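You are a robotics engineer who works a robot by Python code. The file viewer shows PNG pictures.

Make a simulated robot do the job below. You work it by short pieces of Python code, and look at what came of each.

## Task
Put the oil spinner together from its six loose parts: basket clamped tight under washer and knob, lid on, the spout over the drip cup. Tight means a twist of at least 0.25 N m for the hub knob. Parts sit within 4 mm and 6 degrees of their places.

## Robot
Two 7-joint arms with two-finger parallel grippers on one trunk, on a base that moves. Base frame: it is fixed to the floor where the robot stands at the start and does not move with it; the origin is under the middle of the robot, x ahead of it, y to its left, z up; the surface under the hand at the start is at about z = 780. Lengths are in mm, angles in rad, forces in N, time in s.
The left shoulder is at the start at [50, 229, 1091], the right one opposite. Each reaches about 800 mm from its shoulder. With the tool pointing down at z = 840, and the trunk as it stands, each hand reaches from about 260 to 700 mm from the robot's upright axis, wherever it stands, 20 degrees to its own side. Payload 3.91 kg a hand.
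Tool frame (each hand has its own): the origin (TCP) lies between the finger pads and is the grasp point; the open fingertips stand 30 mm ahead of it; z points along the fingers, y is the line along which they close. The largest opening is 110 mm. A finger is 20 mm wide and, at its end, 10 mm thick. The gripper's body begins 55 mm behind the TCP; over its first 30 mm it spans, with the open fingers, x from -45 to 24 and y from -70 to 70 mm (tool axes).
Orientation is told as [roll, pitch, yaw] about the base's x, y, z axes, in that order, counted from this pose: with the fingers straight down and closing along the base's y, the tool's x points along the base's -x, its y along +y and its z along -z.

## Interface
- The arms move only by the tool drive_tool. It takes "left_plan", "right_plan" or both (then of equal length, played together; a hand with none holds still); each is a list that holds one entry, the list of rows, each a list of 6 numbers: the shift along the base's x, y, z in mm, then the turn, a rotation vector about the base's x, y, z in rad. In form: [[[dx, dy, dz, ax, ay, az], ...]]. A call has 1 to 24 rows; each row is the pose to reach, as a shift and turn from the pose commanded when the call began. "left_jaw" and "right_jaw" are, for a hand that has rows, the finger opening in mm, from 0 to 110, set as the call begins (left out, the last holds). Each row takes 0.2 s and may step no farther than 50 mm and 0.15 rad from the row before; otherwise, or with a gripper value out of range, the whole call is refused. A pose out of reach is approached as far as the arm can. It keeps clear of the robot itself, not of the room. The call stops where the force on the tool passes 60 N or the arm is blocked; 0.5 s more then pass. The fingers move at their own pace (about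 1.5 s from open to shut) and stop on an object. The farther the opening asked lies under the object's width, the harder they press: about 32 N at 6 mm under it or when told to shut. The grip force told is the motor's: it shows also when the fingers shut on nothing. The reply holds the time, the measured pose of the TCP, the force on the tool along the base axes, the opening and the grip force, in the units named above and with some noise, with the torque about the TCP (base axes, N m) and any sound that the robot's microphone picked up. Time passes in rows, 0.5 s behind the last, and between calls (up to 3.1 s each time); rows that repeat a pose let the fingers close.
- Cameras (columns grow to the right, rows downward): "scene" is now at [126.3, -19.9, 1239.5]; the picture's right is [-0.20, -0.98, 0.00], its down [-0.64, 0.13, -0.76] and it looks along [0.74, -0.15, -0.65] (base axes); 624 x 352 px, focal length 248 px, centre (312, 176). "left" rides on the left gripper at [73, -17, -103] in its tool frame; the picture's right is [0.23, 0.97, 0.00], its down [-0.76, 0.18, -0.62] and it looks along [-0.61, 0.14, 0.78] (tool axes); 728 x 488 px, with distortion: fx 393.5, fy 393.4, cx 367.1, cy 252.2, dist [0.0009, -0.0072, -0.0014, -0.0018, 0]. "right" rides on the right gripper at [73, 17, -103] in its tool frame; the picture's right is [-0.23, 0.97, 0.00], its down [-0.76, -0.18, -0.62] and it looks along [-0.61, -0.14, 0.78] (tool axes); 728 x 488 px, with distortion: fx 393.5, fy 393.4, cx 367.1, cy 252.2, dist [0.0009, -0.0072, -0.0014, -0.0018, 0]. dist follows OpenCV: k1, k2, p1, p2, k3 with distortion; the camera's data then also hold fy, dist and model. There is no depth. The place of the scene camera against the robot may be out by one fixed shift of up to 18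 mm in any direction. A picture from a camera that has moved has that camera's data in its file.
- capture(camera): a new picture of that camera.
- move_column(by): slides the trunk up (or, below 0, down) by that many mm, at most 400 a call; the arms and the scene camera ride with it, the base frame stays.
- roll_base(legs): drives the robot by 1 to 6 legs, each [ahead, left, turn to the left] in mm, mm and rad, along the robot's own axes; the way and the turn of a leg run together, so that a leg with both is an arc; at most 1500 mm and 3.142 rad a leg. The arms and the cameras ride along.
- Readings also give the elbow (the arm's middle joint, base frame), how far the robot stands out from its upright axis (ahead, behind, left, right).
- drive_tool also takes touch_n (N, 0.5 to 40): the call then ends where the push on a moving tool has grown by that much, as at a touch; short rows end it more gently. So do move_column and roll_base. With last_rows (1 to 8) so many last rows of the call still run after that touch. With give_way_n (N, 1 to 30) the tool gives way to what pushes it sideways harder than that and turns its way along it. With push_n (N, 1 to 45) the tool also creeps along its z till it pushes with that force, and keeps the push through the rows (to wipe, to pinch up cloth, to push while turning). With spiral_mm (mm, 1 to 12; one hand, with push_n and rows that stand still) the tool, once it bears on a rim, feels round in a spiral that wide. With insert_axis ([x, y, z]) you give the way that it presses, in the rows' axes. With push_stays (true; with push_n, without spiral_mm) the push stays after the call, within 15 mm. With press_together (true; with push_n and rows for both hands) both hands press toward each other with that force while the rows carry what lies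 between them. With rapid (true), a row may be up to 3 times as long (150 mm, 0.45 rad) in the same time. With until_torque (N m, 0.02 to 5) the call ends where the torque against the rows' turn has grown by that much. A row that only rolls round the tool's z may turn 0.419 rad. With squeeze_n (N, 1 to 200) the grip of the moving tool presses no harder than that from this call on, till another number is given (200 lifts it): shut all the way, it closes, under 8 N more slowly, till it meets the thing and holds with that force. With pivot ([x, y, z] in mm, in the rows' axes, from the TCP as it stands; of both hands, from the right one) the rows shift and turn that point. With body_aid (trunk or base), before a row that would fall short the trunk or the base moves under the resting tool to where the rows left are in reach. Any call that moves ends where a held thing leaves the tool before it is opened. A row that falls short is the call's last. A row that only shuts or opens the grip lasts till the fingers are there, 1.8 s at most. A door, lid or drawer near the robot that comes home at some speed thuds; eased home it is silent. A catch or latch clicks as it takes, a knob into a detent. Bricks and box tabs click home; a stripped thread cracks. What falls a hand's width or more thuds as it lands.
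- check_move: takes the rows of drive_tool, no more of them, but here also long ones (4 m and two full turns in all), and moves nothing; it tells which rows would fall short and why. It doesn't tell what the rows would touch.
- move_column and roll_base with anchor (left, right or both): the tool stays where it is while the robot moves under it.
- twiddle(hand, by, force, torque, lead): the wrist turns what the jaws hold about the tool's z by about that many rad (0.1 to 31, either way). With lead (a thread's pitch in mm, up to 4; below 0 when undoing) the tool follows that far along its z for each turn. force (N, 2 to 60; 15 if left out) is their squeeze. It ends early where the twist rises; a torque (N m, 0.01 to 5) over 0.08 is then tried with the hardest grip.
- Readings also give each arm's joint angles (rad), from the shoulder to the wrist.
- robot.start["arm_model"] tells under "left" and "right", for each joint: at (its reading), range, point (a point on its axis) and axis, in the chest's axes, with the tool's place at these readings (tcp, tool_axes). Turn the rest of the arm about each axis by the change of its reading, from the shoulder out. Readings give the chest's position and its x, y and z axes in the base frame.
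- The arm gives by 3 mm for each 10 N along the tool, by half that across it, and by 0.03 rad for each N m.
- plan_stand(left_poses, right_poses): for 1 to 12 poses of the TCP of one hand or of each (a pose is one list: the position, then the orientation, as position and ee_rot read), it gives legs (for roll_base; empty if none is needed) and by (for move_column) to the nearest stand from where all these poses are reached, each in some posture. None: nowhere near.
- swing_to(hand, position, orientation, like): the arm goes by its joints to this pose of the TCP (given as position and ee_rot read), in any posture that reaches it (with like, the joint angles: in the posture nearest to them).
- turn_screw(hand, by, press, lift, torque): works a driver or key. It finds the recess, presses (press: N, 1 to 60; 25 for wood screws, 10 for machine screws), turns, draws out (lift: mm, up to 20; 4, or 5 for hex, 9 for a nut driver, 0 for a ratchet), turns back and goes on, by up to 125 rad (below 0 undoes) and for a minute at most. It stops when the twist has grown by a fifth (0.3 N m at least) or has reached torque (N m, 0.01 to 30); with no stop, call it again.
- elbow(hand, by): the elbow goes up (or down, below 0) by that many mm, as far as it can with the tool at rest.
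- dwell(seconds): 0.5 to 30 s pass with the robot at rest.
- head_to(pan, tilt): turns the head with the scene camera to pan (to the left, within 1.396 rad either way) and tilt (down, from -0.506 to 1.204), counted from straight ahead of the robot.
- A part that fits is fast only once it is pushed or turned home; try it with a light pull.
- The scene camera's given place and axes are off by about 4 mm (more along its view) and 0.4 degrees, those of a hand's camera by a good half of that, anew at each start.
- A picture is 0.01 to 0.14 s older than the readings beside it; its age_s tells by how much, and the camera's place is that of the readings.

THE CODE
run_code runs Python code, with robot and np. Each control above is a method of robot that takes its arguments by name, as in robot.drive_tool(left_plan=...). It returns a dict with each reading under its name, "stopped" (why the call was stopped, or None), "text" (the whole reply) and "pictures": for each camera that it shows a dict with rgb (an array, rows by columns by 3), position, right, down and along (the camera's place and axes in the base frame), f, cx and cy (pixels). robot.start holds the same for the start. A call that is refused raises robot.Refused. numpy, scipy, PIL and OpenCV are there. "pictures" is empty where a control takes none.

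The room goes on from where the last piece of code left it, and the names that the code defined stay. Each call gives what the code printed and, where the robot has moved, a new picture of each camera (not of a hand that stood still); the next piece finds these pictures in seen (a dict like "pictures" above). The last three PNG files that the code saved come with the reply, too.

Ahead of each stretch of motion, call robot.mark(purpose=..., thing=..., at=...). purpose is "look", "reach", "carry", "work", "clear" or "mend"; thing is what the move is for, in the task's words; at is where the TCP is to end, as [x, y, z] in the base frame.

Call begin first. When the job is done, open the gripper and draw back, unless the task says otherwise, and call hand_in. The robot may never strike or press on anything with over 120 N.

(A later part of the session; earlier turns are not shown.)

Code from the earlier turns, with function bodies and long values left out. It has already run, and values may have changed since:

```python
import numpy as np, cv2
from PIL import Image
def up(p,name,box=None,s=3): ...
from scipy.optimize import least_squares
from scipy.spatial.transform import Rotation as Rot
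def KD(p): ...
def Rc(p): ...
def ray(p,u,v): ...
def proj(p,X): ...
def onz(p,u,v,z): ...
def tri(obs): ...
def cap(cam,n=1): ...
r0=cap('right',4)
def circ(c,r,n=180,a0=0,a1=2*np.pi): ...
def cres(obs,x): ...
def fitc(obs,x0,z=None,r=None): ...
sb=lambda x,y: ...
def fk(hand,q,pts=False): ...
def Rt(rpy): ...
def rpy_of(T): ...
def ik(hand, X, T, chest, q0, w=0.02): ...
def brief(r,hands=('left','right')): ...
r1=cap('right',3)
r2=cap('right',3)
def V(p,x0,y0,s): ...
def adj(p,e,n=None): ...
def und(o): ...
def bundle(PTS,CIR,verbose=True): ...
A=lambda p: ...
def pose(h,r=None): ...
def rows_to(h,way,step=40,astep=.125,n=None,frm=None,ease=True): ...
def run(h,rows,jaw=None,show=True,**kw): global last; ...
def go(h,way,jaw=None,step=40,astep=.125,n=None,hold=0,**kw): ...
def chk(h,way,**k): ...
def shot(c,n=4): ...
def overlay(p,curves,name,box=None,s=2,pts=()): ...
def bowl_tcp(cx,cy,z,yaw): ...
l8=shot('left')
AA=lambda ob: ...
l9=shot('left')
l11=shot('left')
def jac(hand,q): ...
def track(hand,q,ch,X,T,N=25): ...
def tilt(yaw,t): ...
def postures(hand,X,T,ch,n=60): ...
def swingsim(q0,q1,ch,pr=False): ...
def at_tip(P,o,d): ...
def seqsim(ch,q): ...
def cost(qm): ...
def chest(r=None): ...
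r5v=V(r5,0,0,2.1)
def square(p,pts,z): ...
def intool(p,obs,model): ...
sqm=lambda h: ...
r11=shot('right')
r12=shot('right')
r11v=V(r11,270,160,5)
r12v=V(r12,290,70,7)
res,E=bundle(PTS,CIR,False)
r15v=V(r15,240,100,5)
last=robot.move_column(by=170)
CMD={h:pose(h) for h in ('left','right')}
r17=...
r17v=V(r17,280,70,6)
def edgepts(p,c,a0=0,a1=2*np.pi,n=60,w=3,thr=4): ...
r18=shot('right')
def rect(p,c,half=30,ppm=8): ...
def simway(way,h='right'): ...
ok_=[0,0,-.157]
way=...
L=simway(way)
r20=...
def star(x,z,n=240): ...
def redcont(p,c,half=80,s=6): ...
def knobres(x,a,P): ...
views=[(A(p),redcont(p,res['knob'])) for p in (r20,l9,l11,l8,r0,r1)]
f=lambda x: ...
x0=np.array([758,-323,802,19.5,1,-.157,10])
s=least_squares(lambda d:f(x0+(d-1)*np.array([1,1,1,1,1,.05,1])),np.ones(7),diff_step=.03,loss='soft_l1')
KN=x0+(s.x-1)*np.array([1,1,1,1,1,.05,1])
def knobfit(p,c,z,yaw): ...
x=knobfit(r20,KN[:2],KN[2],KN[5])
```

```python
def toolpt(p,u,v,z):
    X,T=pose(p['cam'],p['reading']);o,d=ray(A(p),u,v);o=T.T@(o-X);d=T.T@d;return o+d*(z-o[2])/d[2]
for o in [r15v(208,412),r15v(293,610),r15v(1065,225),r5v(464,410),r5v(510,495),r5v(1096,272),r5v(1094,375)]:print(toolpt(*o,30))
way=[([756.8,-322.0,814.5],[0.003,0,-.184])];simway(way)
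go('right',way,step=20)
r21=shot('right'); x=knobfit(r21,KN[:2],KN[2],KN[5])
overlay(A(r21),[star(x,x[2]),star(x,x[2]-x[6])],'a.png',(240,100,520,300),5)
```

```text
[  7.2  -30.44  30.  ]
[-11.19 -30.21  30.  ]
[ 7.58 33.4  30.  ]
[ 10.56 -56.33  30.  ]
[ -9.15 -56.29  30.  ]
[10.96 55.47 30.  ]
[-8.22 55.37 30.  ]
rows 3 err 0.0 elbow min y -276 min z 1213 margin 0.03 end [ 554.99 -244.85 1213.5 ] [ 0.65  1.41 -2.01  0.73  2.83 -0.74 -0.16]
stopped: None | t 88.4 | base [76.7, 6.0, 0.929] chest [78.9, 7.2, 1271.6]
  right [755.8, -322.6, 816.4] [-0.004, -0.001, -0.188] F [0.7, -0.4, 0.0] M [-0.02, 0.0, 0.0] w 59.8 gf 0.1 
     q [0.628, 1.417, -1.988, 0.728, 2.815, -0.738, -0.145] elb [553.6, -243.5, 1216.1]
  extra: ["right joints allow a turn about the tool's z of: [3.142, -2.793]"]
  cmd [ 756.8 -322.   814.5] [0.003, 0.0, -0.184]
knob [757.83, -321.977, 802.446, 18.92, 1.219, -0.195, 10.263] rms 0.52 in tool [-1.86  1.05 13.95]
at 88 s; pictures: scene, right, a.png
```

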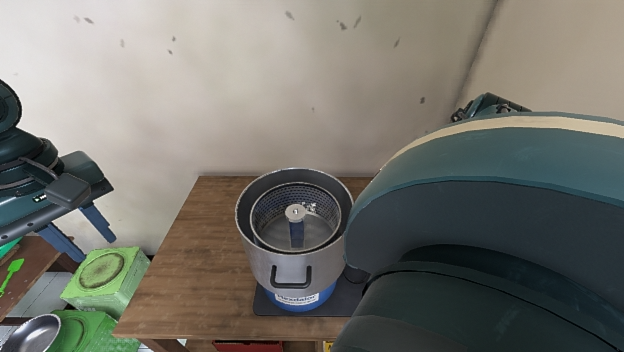

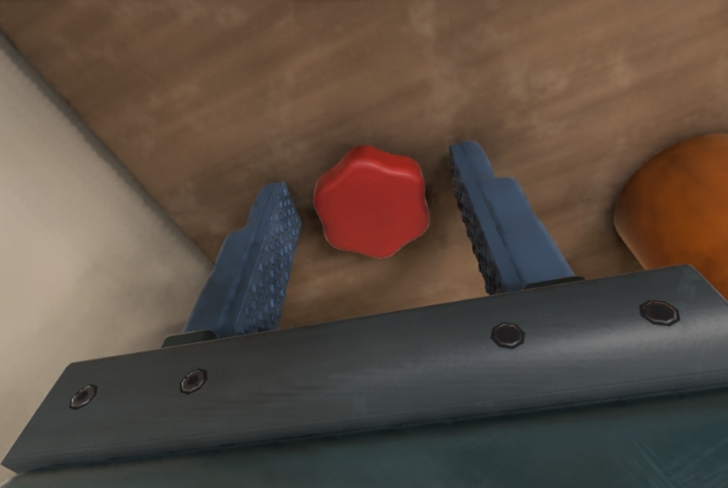

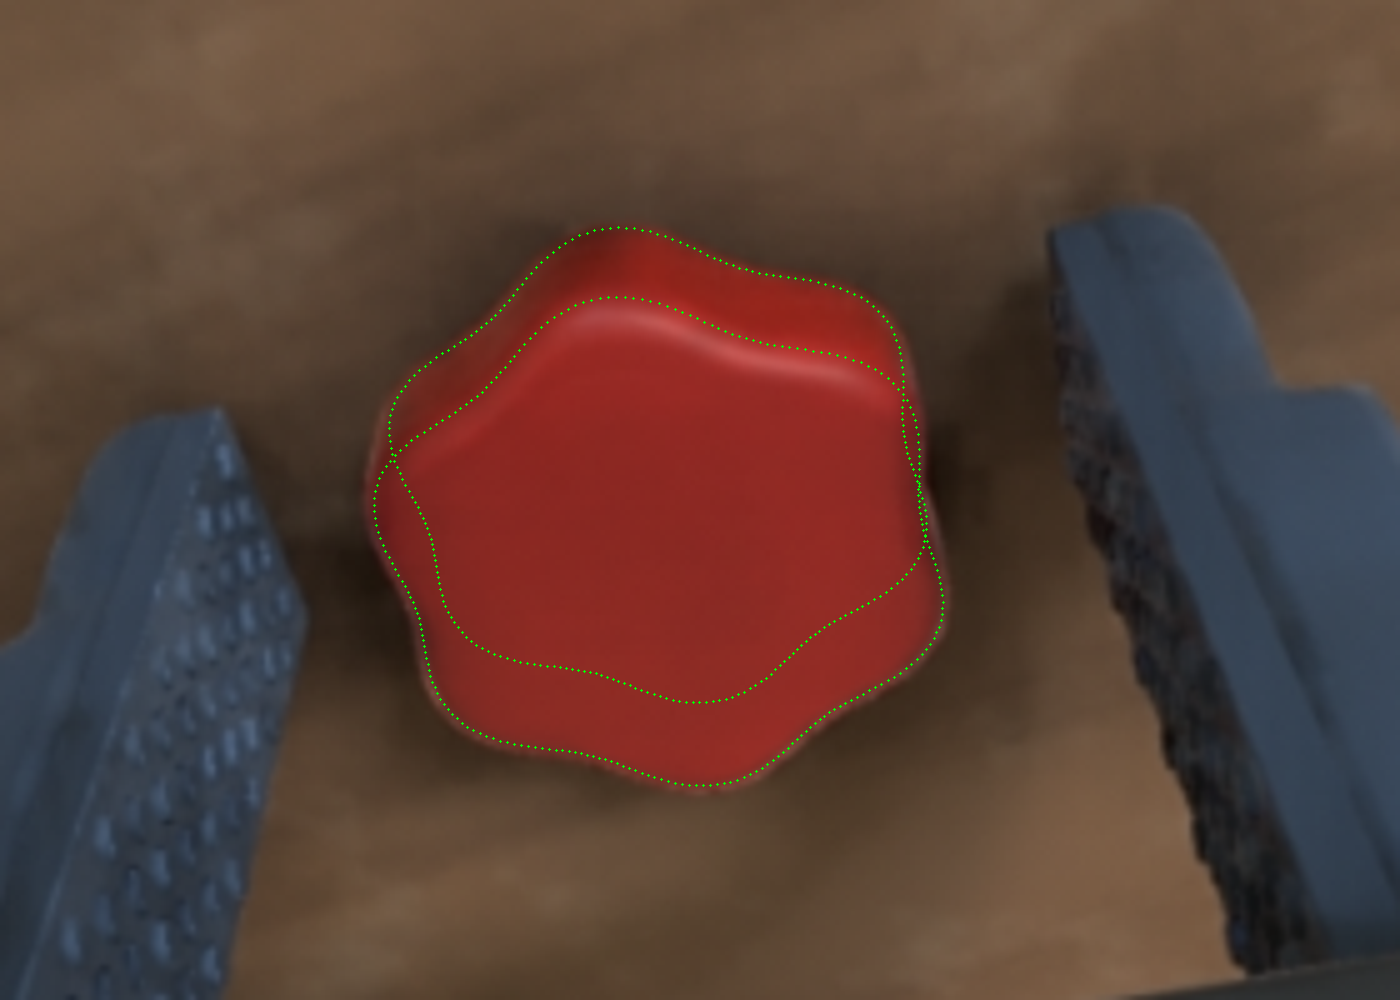

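```python
OFF=[];RO=[]
for nm in ['r3','r4','r5','r6','r7','r8','r9','r10','r11','r12','r13','r14','r15','r16','r17','r18','r19','r20','r21']:
    p=globals()[nm];rd=p['reading'];X,T=pose('right',rd);o=T.T@(p['position']-X);OFF.append(o);RO.append(Rc(p)@T)
    Cc=np.array(rd['chest axes']).T;Xf=Cc@fk('right',rd['right_joint angles'])[0]+rd['chest position']
    print(nm,o,'read',X,'from cam',p['position']-T@[73,17,-103],'fk',Xf)
OFF=np.array(OFF);print(OFF.mean(0),OFF.std(0),np.std(RO,0).max())
```

```text
r3 [  71.87   17.52 -103.03] read [ 618.5  206.4 1391.6] from cam [ 618.76  207.62 1391.63] fk [ 619.47  207.51 1391.16]
r4 [  72.44   18.34 -102.27] read [ 820.1  167.4 1135.2] from cam [ 819.64  168.95 1134.99] fk [ 819.78  168.34 1135.  ]
r5 [  73.68   17.12 -103.05] read [796.  34. 965.] from cam [795.31  33.88 965.05] fk [796.36  32.19 966.51]
r6 [  71.75   16.89 -104.51] read [793.2  34.6 870.4] from cam [794.43  34.91 871.9 ] fk [794.7   33.55 873.34]
r7 [  72.68   18.92 -102.82] read [794.9  33.8 872.2] from cam [794.56  35.72 872.02] fk [795.42  33.86 874.01]
r8 [  74.49   18.8  -105.52] read [ 537.5   67.5 1160.7] from cam [ 535.97   69.26 1163.23] fk [ 537.1    68.52 1162.05]
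r9 [  73.18   17.34 -103.81] read [ 537.7   67.3 1047.4] from cam [ 537.51   67.63 1048.21] fk [ 536.57   67.52 1047.5 ]
r10 [  71.45   16.9  -101.49] read [ 536.1   69.  1009.9] from cam [ 537.65   68.92 1008.39] fk [ 535.78   67.72 1009.09]
r11 [  71.77   16.73 -101.19] read [ 536.1   69.2 1010.1] from cam [ 537.33   68.94 1008.29] fk [ 536.06   68.15 1009.71]
r12 [  72.37   17.99 -105.72] read [ 535.8   66.5 1096.6] from cam [ 536.43   67.49 1099.32] fk [ 535.63   67.06 1098.42]
r13 [  72.56   17.59 -104.54] read [ 863.1 -300.2 1057.3] from cam [ 863.51 -299.73 1058.89] fk [ 862.84 -299.29 1058.25]
r14 [  72.69   18.5  -103.84] read [ 863.5 -300.7  887.1] from cam [ 864.2  -299.36  887.97] fk [ 863.57 -301.3   887.86]
r15 [  70.21   18.68 -103.31] read [ 861.6 -299.3  811.2] from cam [ 864.73 -298.66  811.89] fk [ 862.83 -300.45  811.81]
r16 [  73.95   18.95 -102.72] read [ 863.2 -299.9  813. ] from cam [ 863.03 -297.76  812.59] fk [ 862.8  -300.63  812.5 ]
r17 [  73.39   16.24 -102.53] read [ 532.4   68.5 1114.2] from cam [ 532.08   67.74 1113.68] fk [ 533.18   67.34 1113.22]
r18 [  73.27   16.16 -104.59] read [ 535.3   69.4 1049.1] from cam [ 534.81   68.55 1050.63] fk [ 536.17   68.08 1049.5 ]
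r19 [  73.27   16.26 -104.59] read [ 535.3   69.3 1049.1] from cam [ 534.81   68.55 1050.63] fk [ 536.25   68.08 1049.44]
r20 [  72.54   17.4  -102.51] read [ 757.8 -324.1  879. ] from cam [ 758.32 -323.78  878.5 ] fk [ 759.72 -325.33  879.16]
r21 [  71.49   17.43 -101.64] read [ 755.8 -322.6  816.4] from cam [ 757.36 -322.47  815.04] fk [ 757.86 -323.39  815.42]
[  72.58   17.57 -103.35] [0.99 0.9  1.28] 0.0013168663693562583
at 88 s; pictures: none, as the robot has not moved
```

```python
OFF0=np.array([72.6,17.4,-103.3]);RO0=np.mean(RO,0)
def best(p):
    rd=p['reading'];X,T=pose('right',rd);Cc=np.array(rd['chest axes']).T
    Xb=(X+(p['position']-T@OFF0)+Cc@fk('right',rd['right_joint angles'])[0]+rd['chest position'])/3
    q=dict(p);q['position']=Xb+T@OFF0;q['right'],q['down'],q['along']=RO0@T.T;q['reading']=dict(rd,right_position=Xb.tolist());return q
run('right',[[.4,0,0,.002,0,-.002]]*2,jaw=0)
r22=best(shot('right')); x22=knobfit(r22,KN[:2],803,KN[5]); print(r22['reading']['right_position'])
way=[([762,-318,890],[0.003,0,-.184]),([775,-260,985],[0.003,0,-.1]),([765,-110,1090],[0.003,0,.15]),([640,20,1118],[0.003,0,.5]),([537.7,68,1112],[0.002,0,.8])]
L=simway(way);chk('right',way)
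up(r22,'a.png',(240,100,520,300),4)
```

```text
stopped: None | t 89.3 | base [76.7, 6.0, 0.929] chest [78.8, 7.1, 1271.6]
  right [757.6, -322.5, 815.0] [0.006, 0.0, -0.184] F [0.2, -1.4, -0.2] M [0.0, 0.0, 0.0] w 39.9 gf 32.4 
     q [0.611, 1.408, -1.979, 0.709, 2.841, -0.75, -0.164] elb [553.9, -247.2, 1212.8]
  extra: ["right joints allow a turn about the tool's z of: [3.142, -2.793]"]
  cmd [ 757.2 -322.   814.5] [0.005, 0.0, -0.186]
knob [758.186, -322.42, 803.0, 18.814, 1.219, -0.205, 10.263] rms 1.29 in tool [-0.53  0.24 11.75]
[757.6073555582344, -322.6280948284597, 814.7499664225219]
rows 19 err 0.0 elbow min y -310 min z 1218 margin 0.06 end [ 570.21 -227.07 1252.33] [ 1.03  1.43 -0.88  2.27  1.62 -1.73  0.95]
19 every row is in reach
at 89 s; pictures: scene, right, a.png
```

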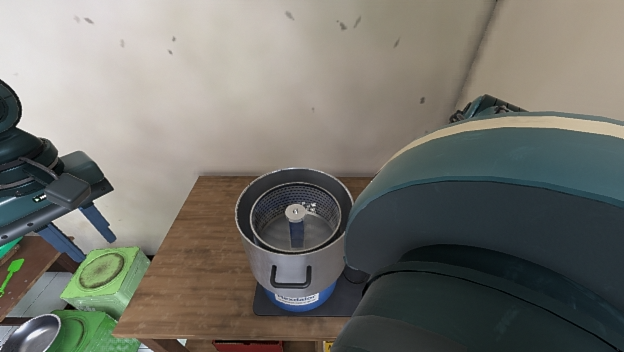

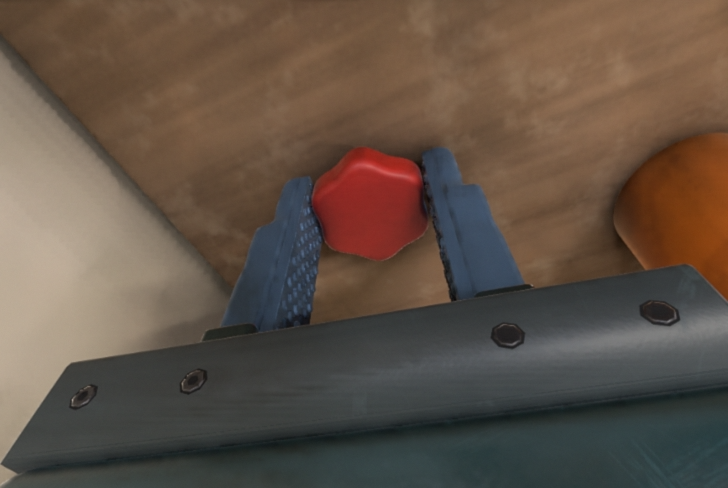

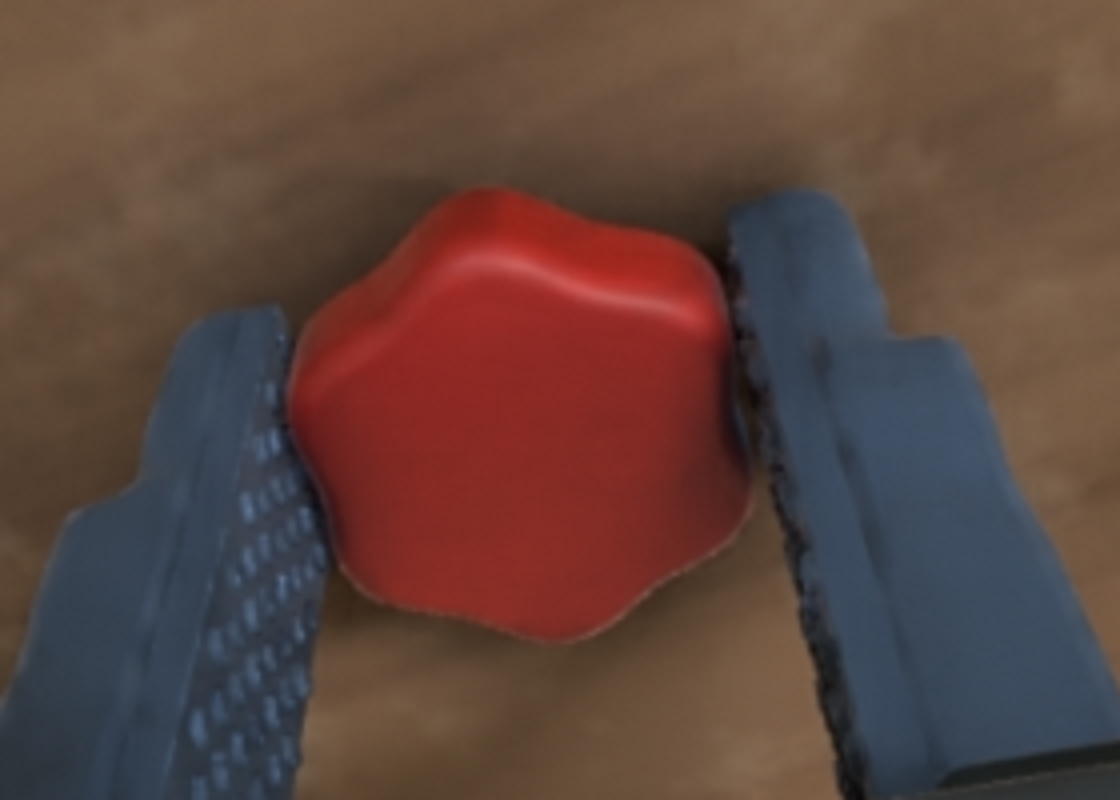

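```python
robot.mark(purpose='carry',thing='hub knob',at=[538,68,1069])
w1=[([762,-316,890],[0,0,-.184]),([775,-255,985],[0,0,.15])]
L=simway(w1)
rows=rows_to('right',w1,ease=False,n=5)
run('right',rows)
w2=[([760,-110,1092],[0,0,1.3]),([640,20,1118],[0,0,2.4]),([538.3,68.4,1112],[0,0,3.13])]
L=simway(w2);chk('right',w2,astep=.14)
if L[:,2].min()>-330 and last['right_grip_width']>37:
    go('right',w2,astep=.14)
    r23=best(shot('right',6)); s14=shot('scene',6)
    up(r23,'a.png',(280,80,470,270),5.5); up(s14,'b.png',(255,150,335,250),10)
```

```text
rows 7 err 0.0 elbow min y -308 min z 1218 margin 0.06 end [ 510.65 -307.67 1308.22] [ 0.9   1.82 -1.5   1.24  1.94 -1.09  0.12]
stopped: None | t 90.9 | base [76.7, 6.0, 0.929] chest [78.9, 7.0, 1271.6]
  right [773.7, -257.1, 986.0] [-0.004, -0.006, 0.145] F [-0.2, -0.4, 0.8] M [-0.02, 0.0, 0.0] w 39.9 gf 31.6 
     q [0.803, 1.833, -1.443, 1.251, 1.979, -1.056, 0.11] elb [510.7, -305.2, 1315.9]
  extra: ["right joints allow a turn about the tool's z of: [2.967, -3.142]"]
  cmd [ 775. -255.  985.] [0.0, 0.0, 0.15]
rows 24 err 0.0 elbow min y -308 min z 1250 margin 0.24 end [ 570.74 -225.95 1250.13] [ 1.    1.42 -0.85  2.27  1.61 -1.74 -1.38]
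23 every row is in reach
stopped: None | t 95.9 | base [76.7, 6.0, 0.929] chest [78.9, 7.2, 1271.6]
  right [539.6, 68.9, 1113.3] [-0.002, -0.008, 3.132] F [-0.2, 0.0, -0.4] M [-0.02, -0.02, -0.01] w 39.9 gf 32.1 
     q [0.934, 1.429, -0.777, 2.264, 1.614, -1.744, -1.395] elb [566.7, -230.6, 1248.6]
  extra: ["right joints allow a turn about the tool's z of: [4.363, -1.571]"]
  cmd [ 538.3   68.4 1112. ] [0.0, 0.0, 3.13]
at 96 s; pictures: scene, right, a.png, b.png
```

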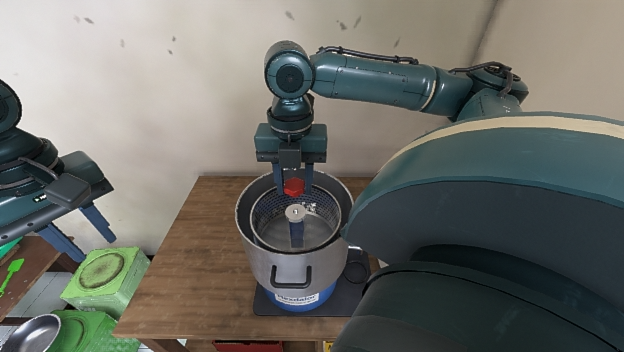

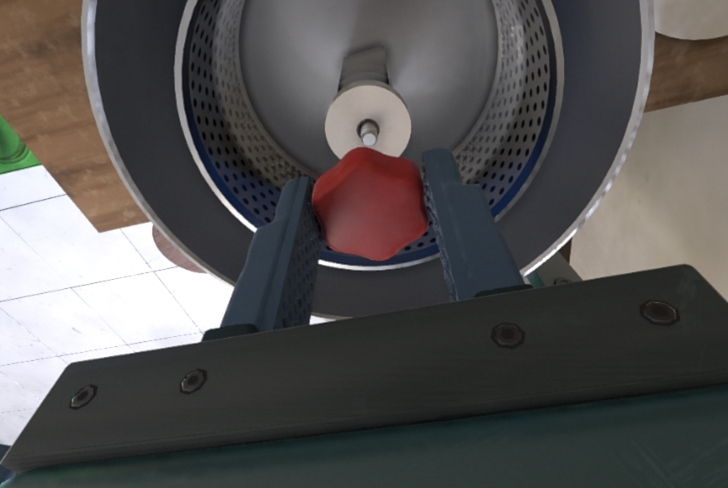

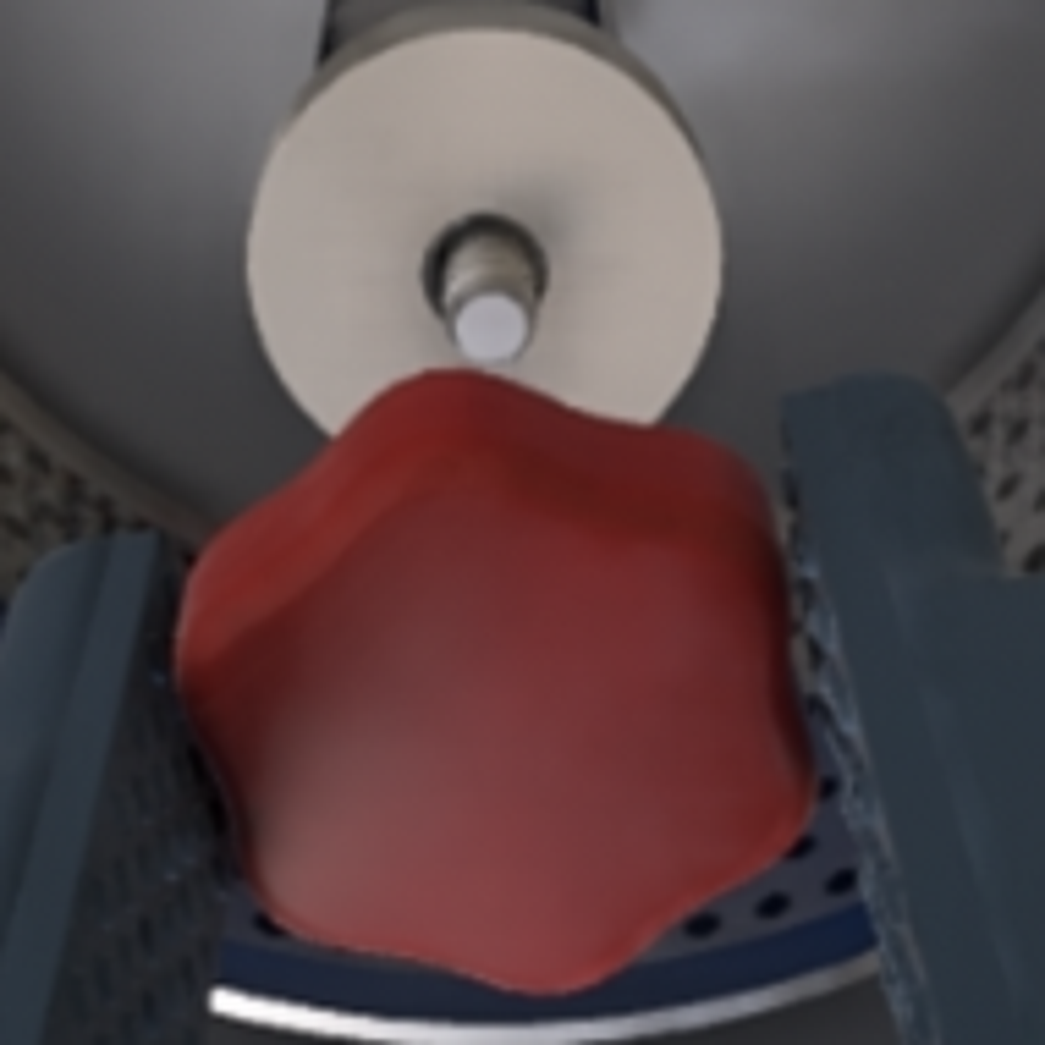

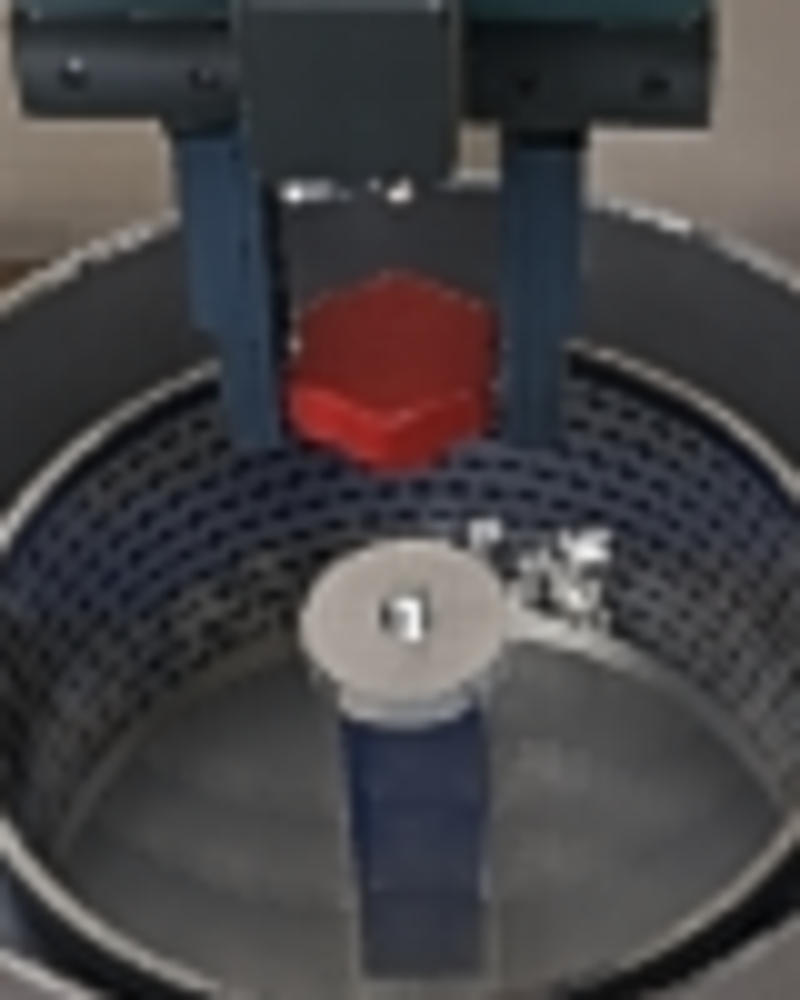

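```python
r23v=V(r23,280,80,5.5)
obs=[(A(best(r11)),)+r11v(504,679)[1:],(A(best(r12)),)+r12v(578,583)[1:],(A(best(r17)),)+r17v(535,334)[1:],(A(best(r18)),280+540/6-.5,90+734/6-.5),(A(r23),)+r23v(491,326)[1:]]
TIP,e=tri(obs);print(TIP,e)
X,T=pose('right',r23['reading']);print('tcp',X,'tip here',onz(*obs[-1],TIP[2]))
Cc=np.array(last['chest axes']).T;print('rpy fk',rpy_of(Cc@fk('right',last['right_joint angles'])[1]).round(4).tolist())
print('knob bottom',X+T@np.array([-.6,.5,35]))
e=edgepts(r23,[538.5,68.4,1024.5,21.1],a0=-1.9,a1=1.9,n=40,w=4);print(fitc(AA(e),[538,68,1024,21],r=21.15))
```

```text
[ 537.95   68.35 1035.69] [0.24114883998327338, 0.671107296712725, 0.371424986939476, 0.34505889426349023, 0.28266429706937807]
tcp [ 539.77   68.15 1112.82] tip here [ 538.07   68.61 1035.69]
rpy fk [-0.0042, -0.0054, 3.1306]
knob bottom [ 538.89   67.72 1077.83]
(array([ 538.37,   69.1 , 1025.32,   21.15]), 0.1142219779482876)
at 96 s; pictures: none, as the robot has not moved
```

```python
rows=[[-.5,.45,-12,-.002,-.003,0],[-1,.9,-24,-.003,-.006,0]]+[[-1,.9,z,-.003,-.006,0] for z in np.arange(-32,-54,-3.)]
run('right',rows,touch_n=4)
r24=best(shot('right',4)); print(r24['reading']['right_position'])
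up(r24,'a.png',(280,80,470,270),5.5)
```

```text
stopped: stopped in row 8 (right hand): the force on the tool changed by as much as was asked; the commanded pose now lies on the row's line, as far along as the tool got | t 98.7 | base [76.7, 6.0, 0.929] chest [78.8, 7.1, 1271.6]
  right [537.2, 67.4, 1070.1] [-0.002, 0.005, 3.13] F [0.7, -1.0, 0.2] M [-0.02, -0.04, 0.0] w 39.9 gf 31.8 
     q [0.836, 1.435, -0.841, 2.278, 1.497, -1.627, -1.393] elb [565.4, -232.2, 1244.4]
  extra: ["right joints allow a turn about the tool's z of: [4.363, -1.571]", "stopped in row 8 (right hand): the force on the tool changed by as much as was asked; the commanded pose now lies on the row's line, as far along as the tool got"]
  cmd [ 537.2   67.4 1070.1] [-0.002, 0.005, 3.13]
[537.9562033888377, 68.31971798263145, 1069.7840550759654]
at 99 s; pictures: scene, right, a.png
```

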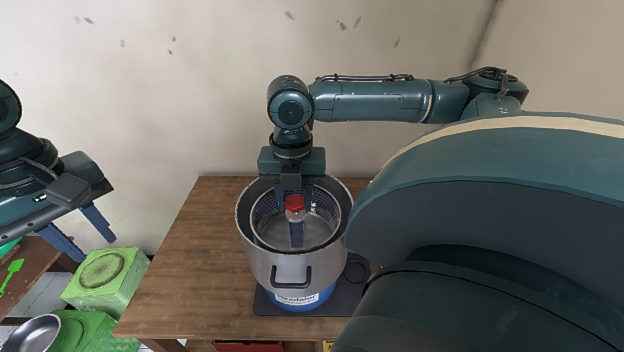

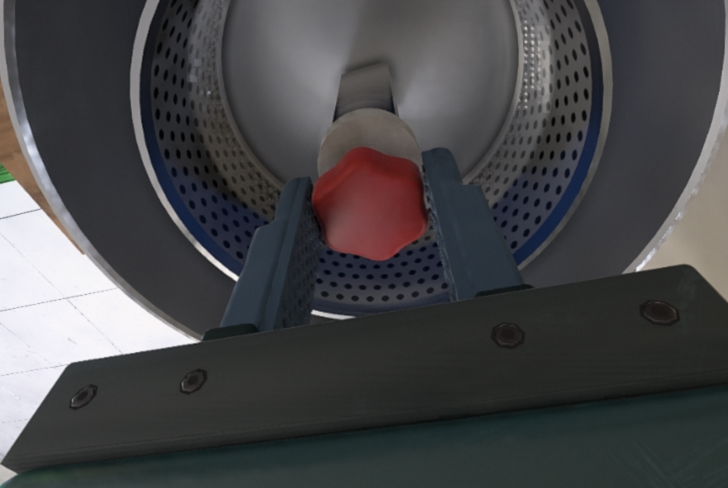

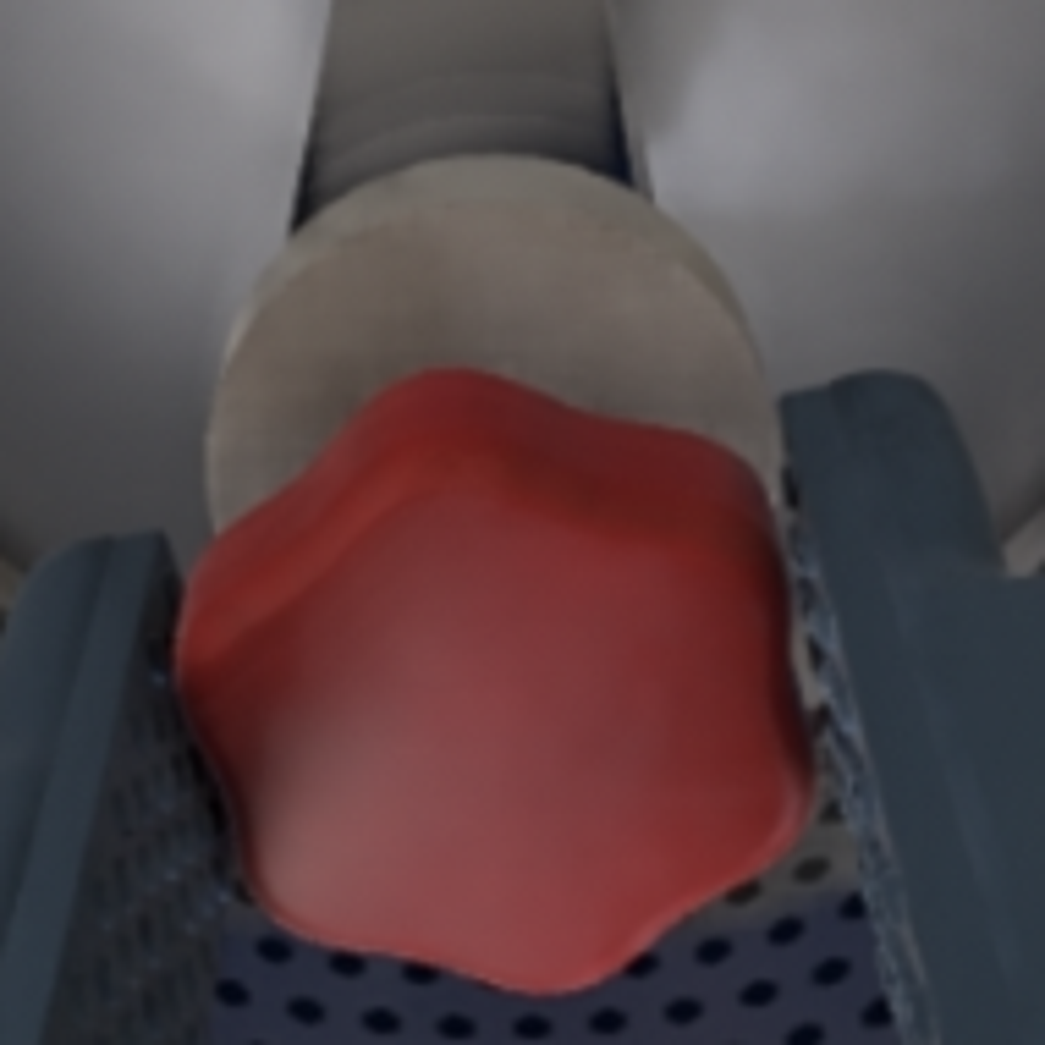

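```python
robot.mark(purpose='work',thing='hub knob',at=[538,68,1059])
rows=[[0,0,0,0,0,-a] for a in np.r_[.12,np.linspace(.35,4.2,14)]]
run('right',rows,push_n=5,until_torque=.2)
r25=best(shot('right',4)); print(r25['reading']['right_position'])
s15=shot('scene',6)
up(r25,'a.png',(280,40,470,270),4.5); up(s15,'b.png',(255,160,335,260),8)
```

```text
stopped: None | t 102.3 | base [76.7, 6.0, 0.929] chest [78.5, 7.0, 1271.6]
  right [536.8, 67.6, 1064.8] [0.002, 0.009, -1.079] F [0.6, -0.2, 4.5] M [-0.06, 0.08, 0.04] w 39.9 gf 32.5 
     q [0.724, 1.424, -0.74, 2.274, 1.482, -1.627, 2.808] elb [563.2, -232.2, 1239.2]
  extra: ["right joints allow a turn about the tool's z of: [0.175, -5.76]"]
  cmd [ 536.8   67.6 1064.8] [0.002, 0.009, -1.079]
[537.1923220384884, 68.76685055237984, 1064.4147243385248]
at 102 s; pictures: scene, right, a.png, b.png
```

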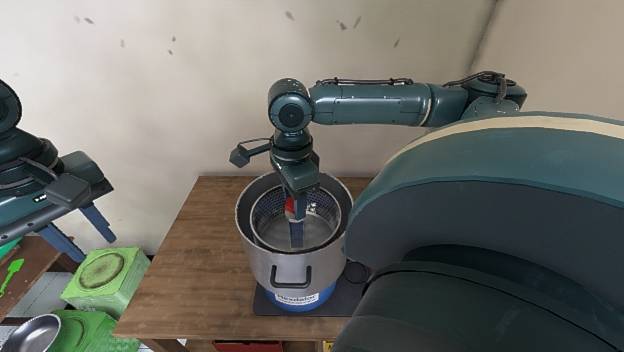

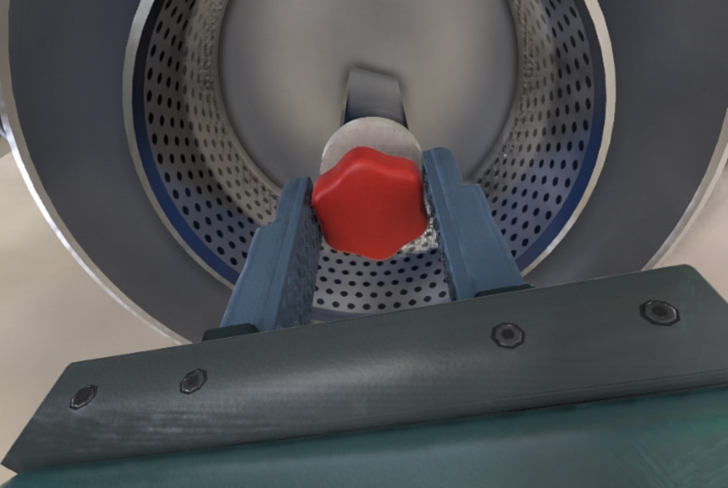

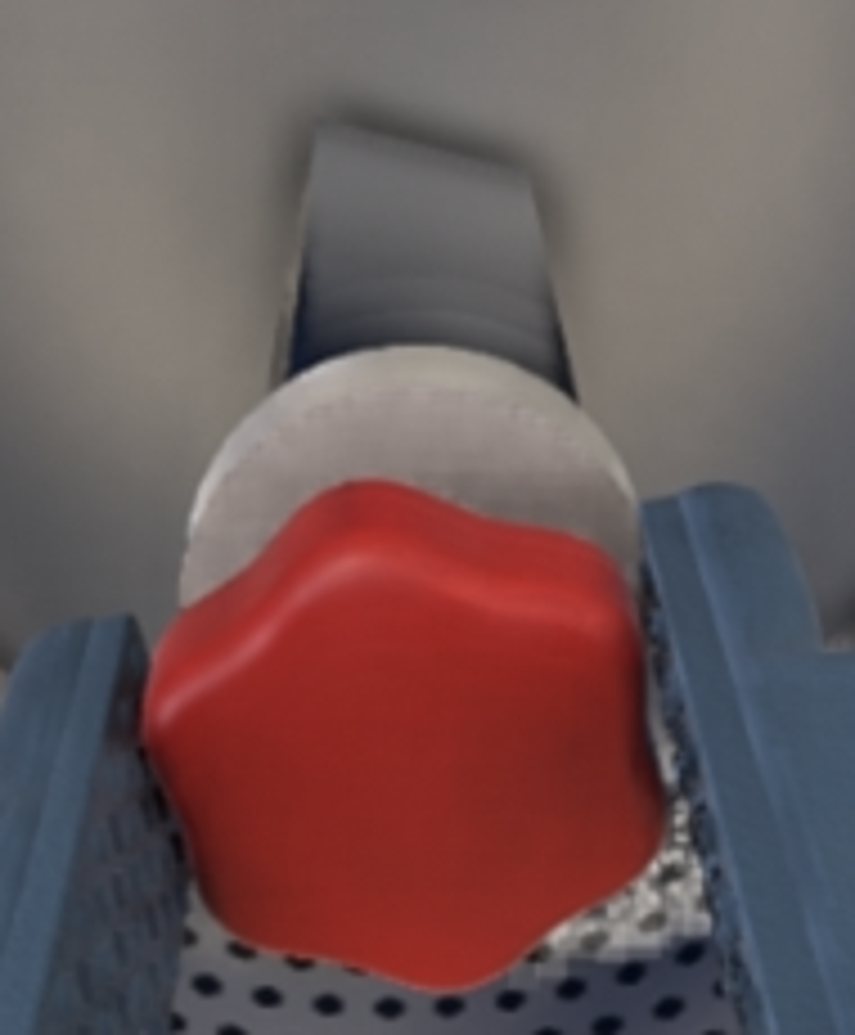

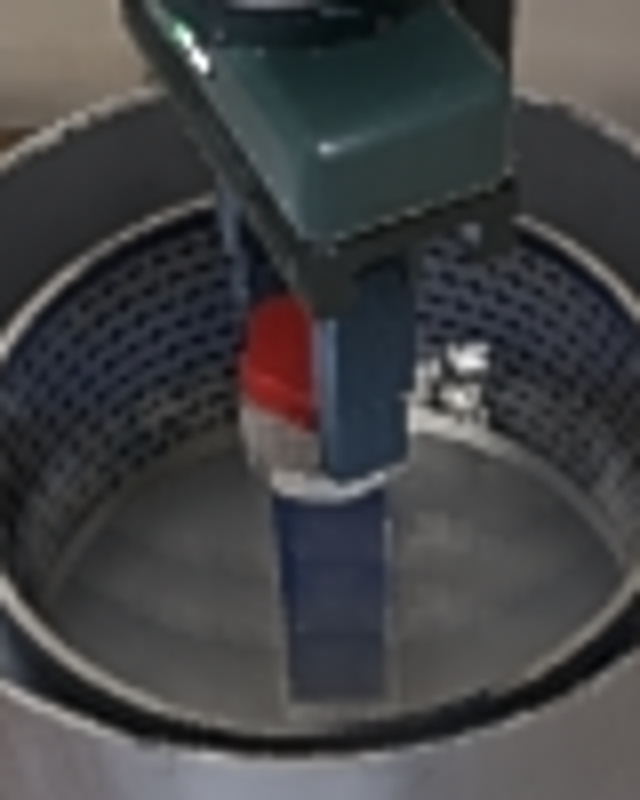

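```python
def rimz(p):
    e=edgepts(p,[538.3,68.4,1022.5,91.6],n=150,w=4,thr=8);c,_=fitc(AA(e),[538,68,1022,91.6],r=91.6);return c
def stroke(back=5.6,corr=(0,0,0,0,0),sq=14,tq=.25):
    rows=[list(corr)+[a] for a in np.r_[.12,np.linspace(.45,back-.14,14),back]]
    run('right',[[0]*6]+rows,jaw=50,show=False)
    p=best(shot('right',3))
    run('right',np.zeros((1,6)),jaw=0,squeeze_n=sq)
    rows=[[0,0,0,0,0,-a] for a in np.r_[.12,np.linspace(.38,back,18)]]
    run('right',rows,push_n=4,until_torque=tq)
    p2=best(shot('right',3));print(p['reading']['right_position'],p2['reading']['right_position']);return p,p2
r26,r27=stroke(corr=(.5,-.2,.5,-.004,0))
Image.fromarray(np.hstack([p['rgb'][60:290,270:480] for p in (r25,r26,r27)])).resize((1575,575),Image.BICUBIC).save('a.png')
```

```text
stopped: None | t 108.0 | base [76.7, 6.0, 0.929] chest [78.8, 7.2, 1271.8]
  right [536.3, 68.4, 1065.5] [-0.003, 0.002, -1.755] F [-0.6, -0.1, 0.2] M [-0.02, 0.01, 0.03] w 40.5 gf 12.7 
     q [0.785, 1.428, -0.808, 2.272, 1.484, -1.62, -2.796] elb [566.3, -231.5, 1242.3]
  extra: ['left_mean force: [0.12, -0.17, -0.21]', 'right_mean force: [-0.2, -0.1, -0.39]', "right joints allow a turn about the tool's z of: [5.76, -0.175]"]
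  cmd [ 537.3   67.4 1065.3] [0.002, 0.009, -1.762]
stopped: None | t 112.3 | base [76.7, 6.0, 0.929] chest [77.2, 6.8, 1272.4]
  right [536.8, 68.4, 1063.6] [-0.002, 0.009, -1.076] F [-2.8, -1.2, 4.8] M [-0.02, 0.04, 0.04] w 40.5 gf 12.5 
     q [0.651, 1.412, -0.667, 2.269, 1.473, -1.637, 2.798] elb [565.4, -230.1, 1233.9]
  extra: ["right joints allow a turn about the tool's z of: [0.175, -5.76]"]
  cmd [ 536.8   68.4 1063.6] [-0.002, 0.009, -1.076]
[538.5046312183082, 68.84484155748929, 1063.80263848354] [537.2371630192067, 68.68428324647671, 1063.4198877668966]
at 112 s; pictures: scene, a.png
```

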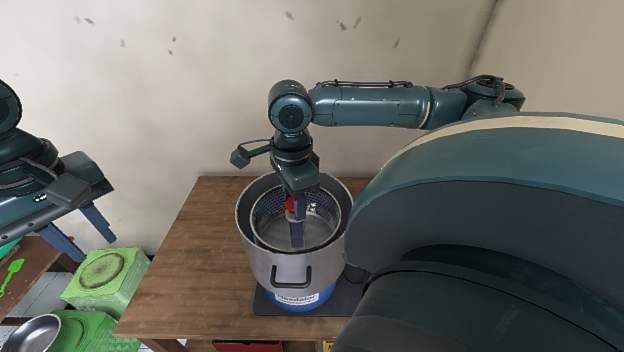

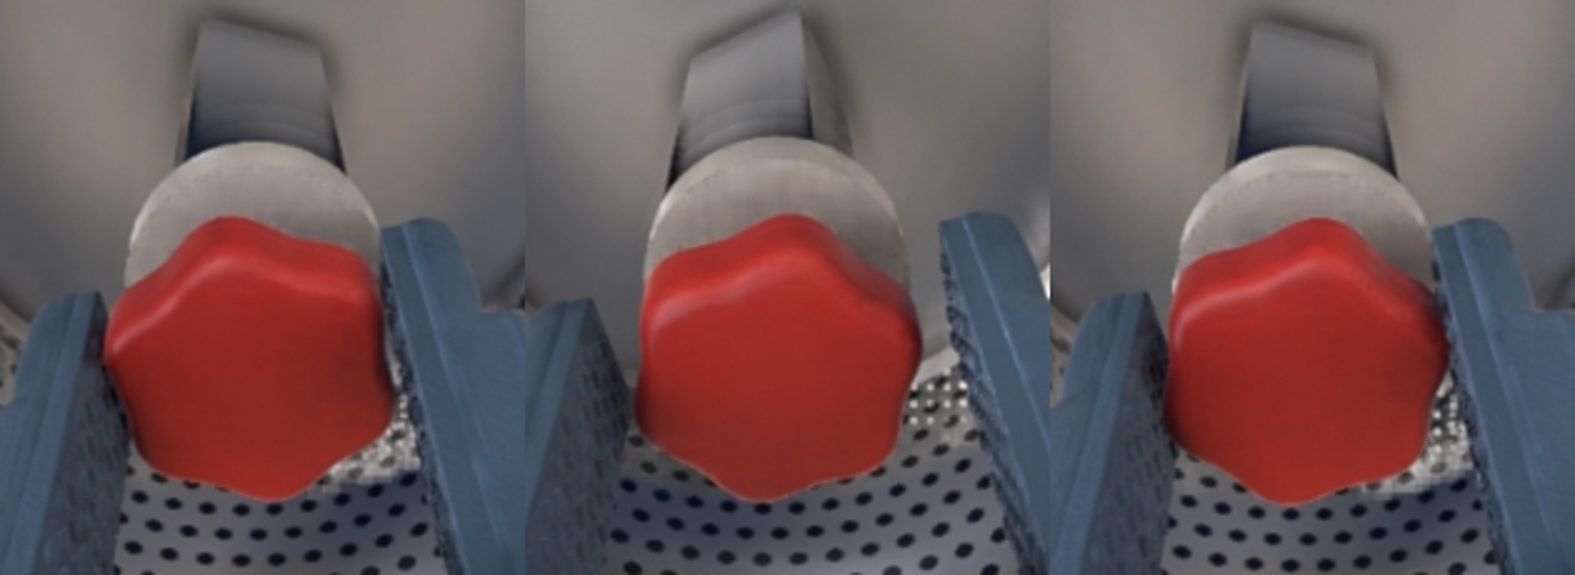

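```python
pics=[]
for i in range(4):
    F=last['right_force']
    a,b=stroke(corr=(float(np.clip(.1*F[0],-.4,.4)),float(np.clip(.1*F[1],-.4,.4)),.6,0,0));pics+=[b]
    if last['stopped'] or abs(last['right_wrist_torque'][2])>.14:break
Image.fromarray(np.hstack([p['rgb'][60:290,270:480] for p in (r27,a,b)])).resize((1575,575),Image.BICUBIC).save('a.png')
```

```text
stopped: None | t 117.8 | base [76.7, 6.0, 0.929] chest [78.0, 6.9, 1270.8]
  right [537.5, 68.2, 1061.9] [-0.002, 0.007, -1.755] F [-0.2, 0.7, 0.2] M [-0.01, -0.03, 0.0] w 40.9 gf 11.4 
     q [0.663, 1.415, -0.684, 2.274, 1.468, -1.632, -2.8] elb [561.2, -231.9, 1236.4]
  extra: ['left_mean force: [-0.01, 0.29, 0.01]', 'right_mean force: [0.34, -0.32, -0.13]', "right joints allow a turn about the tool's z of: [5.76, -0.175]"]
  cmd [ 536.52   68.28 1064.2 ] [-0.002, 0.009, -1.759]
stopped: None | t 122.1 | base [76.7, 6.0, 0.929] chest [77.9, 6.9, 1270.8]
  right [537.9, 68.1, 1059.9] [-0.001, 0.004, -1.074] F [0.9, 0.5, 2.0] M [-0.04, 0.01, 0.03] w 40.8 gf 12.1 
     q [0.539, 1.382, -0.546, 2.271, 1.45, -1.672, 2.798] elb [566.0, -231.3, 1220.1]
  extra: ["right joints allow a turn about the tool's z of: [0.175, -5.76]"]
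  cmd [ 537.9   68.1 1059.9] [-0.001, 0.004, -1.074]
[537.0858693983864, 68.60326909035248, 1061.4078155340385] [537.6958745436195, 68.50760408961374, 1060.16254934066]
stopped: None | t 127.4 | base [76.7, 6.0, 0.929] chest [78.0, 6.9, 1270.8]
  right [537.6, 67.4, 1059.6] [-0.001, 0.005, -1.757] F [0.0, -0.8, -0.6] M [0.0, -0.01, 0.03] w 40.7 gf 12.0 
     q [0.599, 1.4, -0.621, 2.272, 1.452, -1.648, -2.801] elb [564.1, -228.3, 1228.1]
  extra: ['left_mean force: [-0.21, 0.15, -0.07]', 'right_mean force: [0.28, -0.01, 0.06]', "right joints allow a turn about the tool's z of: [5.76, -0.175]"]
  cmd [ 537.99   68.15 1060.5 ] [-0.001, 0.004, -1.757]
stopped: None | t 131.7 | base [76.8, 6.0, 0.929] chest [77.7, 6.6, 1270.9]
  right [536.5, 68.6, 1058.1] [-0.002, 0.0, -1.082] F [0.1, -2.0, 5.7] M [-0.02, 0.03, 0.05] w 40.7 gf 12.1 
     q [0.469, 1.351, -0.471, 2.269, 1.428, -1.702, 2.8] elb [561.8, -229.2, 1213.4]
  extra: ["right joints allow a turn about the tool's z of: [0.175, -5.76]"]
  cmd [ 536.5   68.6 1058.1] [-0.002, 0.0, -1.082]
[537.3865553585902, 68.46495910392058, 1059.2387269353387] [537.1317350497974, 68.78076130559334, 1058.1921916164335]
stopped: None | t 137.1 | base [76.7, 6.0, 0.929] chest [78.0, 6.8, 1270.8]
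  right [537.9, 68.5, 1056.8] [-0.002, 0.003, -1.754] F [-0.1, -0.4, 0.2] M [0.01, 0.01, -0.01] w 40.7 gf 12.0 
     q [0.562, 1.391, -0.588, 2.271, 1.443, -1.651, -2.805] elb [560.8, -231.0, 1225.2]
  extra: ['left_mean force: [0.13, 0.0, -0.06]', 'right_mean force: [0.46, -0.34, -0.03]', "right joints allow a turn about the tool's z of: [5.76, -0.175]"]
  cmd [ 536.51   68.4  1058.7 ] [-0.002, 0.0, -1.765]
stopped: stopped in row 19 (right hand): the torque grew by the amount asked; the commanded pose is now the measured one | t 141.3 | base [76.7, 6.0, 0.929] chest [77.8, 7.0, 1270.8]
  right [536.7, 68.6, 1056.4] [0.001, 0.001, -0.544] F [-1.3, 1.0, 0.2] M [0.01, -0.06, -0.14] w 40.5 gf 11.9 
     q [0.438, 1.344, -0.445, 2.272, 1.417, -1.705, 2.264] elb [559.6, -227.2, 1209.0]
  extra: ["right joints allow a turn about the tool's z of: [0.698, -5.236]", 'stopped in row 19 (right hand): the torque grew by the amount asked; the commanded pose is now the measured one']
  cmd [ 536.7   68.6 1056.4] [0.001, 0.001, -0.544]
[537.219235418776, 69.03950556224102, 1057.1959471390135] [536.4994989152771, 68.8880657853825, 1055.5244126919104]
at 141 s; pictures: scene, right, a.png
```

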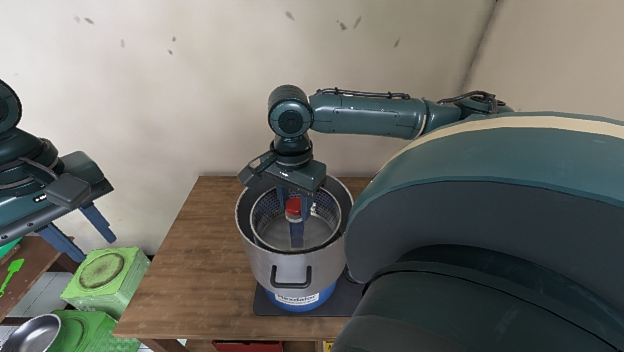

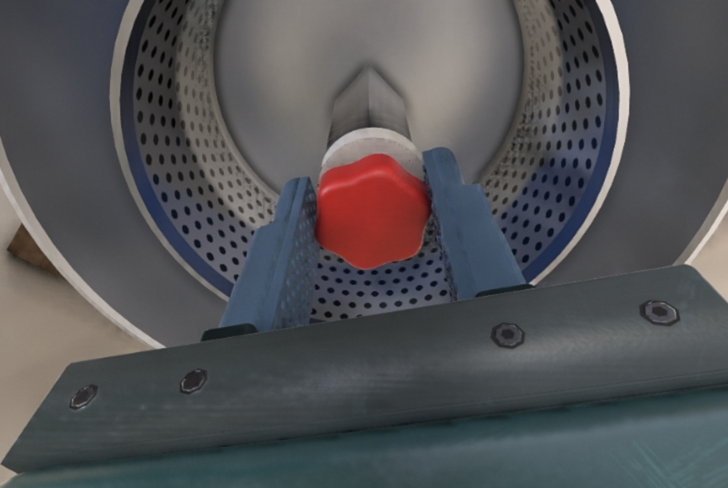

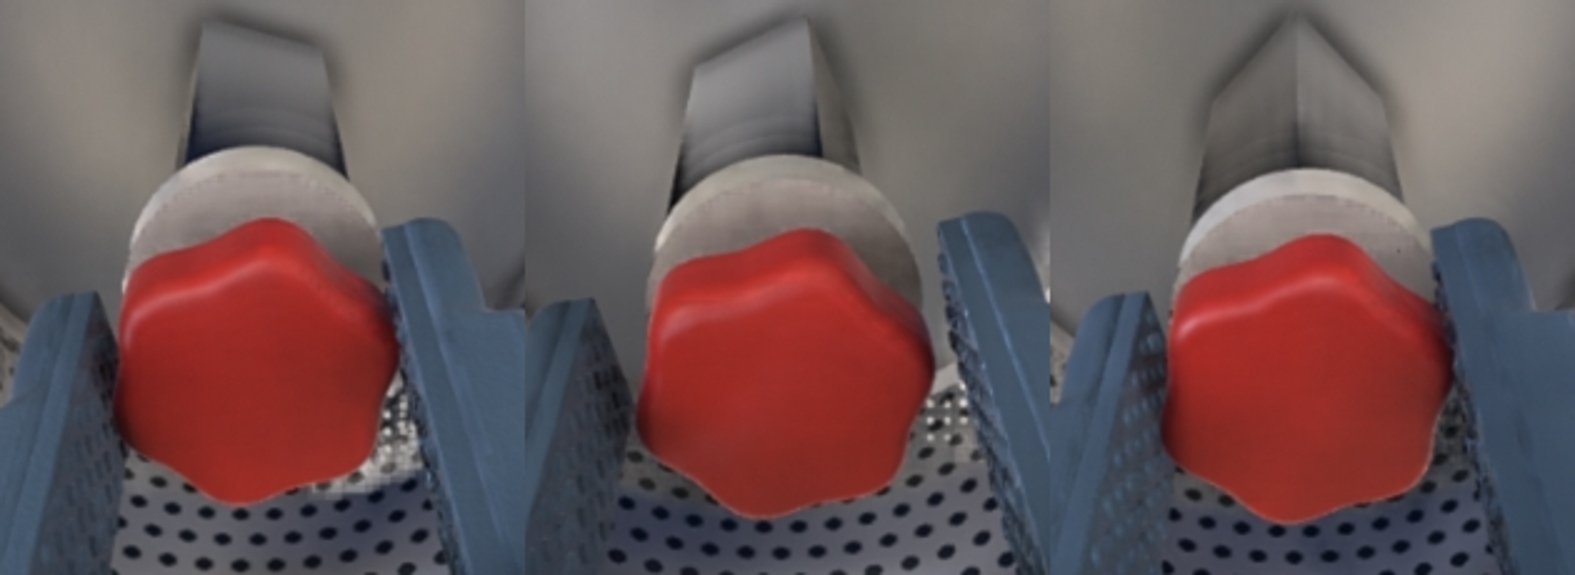

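```python
run('right',[[0,0,0,0,0,-a] for a in (0,.02,.045,.07,.09,.1)],jaw=0,squeeze_n=22,until_torque=.8)
r28=best(shot('right',3))
M=[robot.capture(camera='right') for i in range(1)];print([m.get('right_wrist_torque') for m in M])
Image.fromarray(np.hstack([p['rgb'][60:290,270:480] for p in (b,r28)])).resize((1260,690),Image.BICUBIC).save('a.png')
```

```text
stopped: None | t 142.7 | base [76.7, 6.0, 0.929] chest [77.7, 6.9, 1270.8]
  right [536.8, 68.7, 1056.4] [-0.003, 0.005, -0.632] F [-2.9, -0.1, 0.5] M [0.01, 0.02, 0.24] w 40.2 gf 18.5 
     q [0.435, 1.342, -0.442, 2.271, 1.419, -1.703, 2.349] elb [560.6, -228.3, 1207.4]
  extra: ["right joints allow a turn about the tool's z of: [0.698, -5.236]"]
  cmd [ 536.7   68.6 1056.4] [0.001, 0.001, -0.644]
[None]
at 143 s; pictures: scene, right, a.png
```

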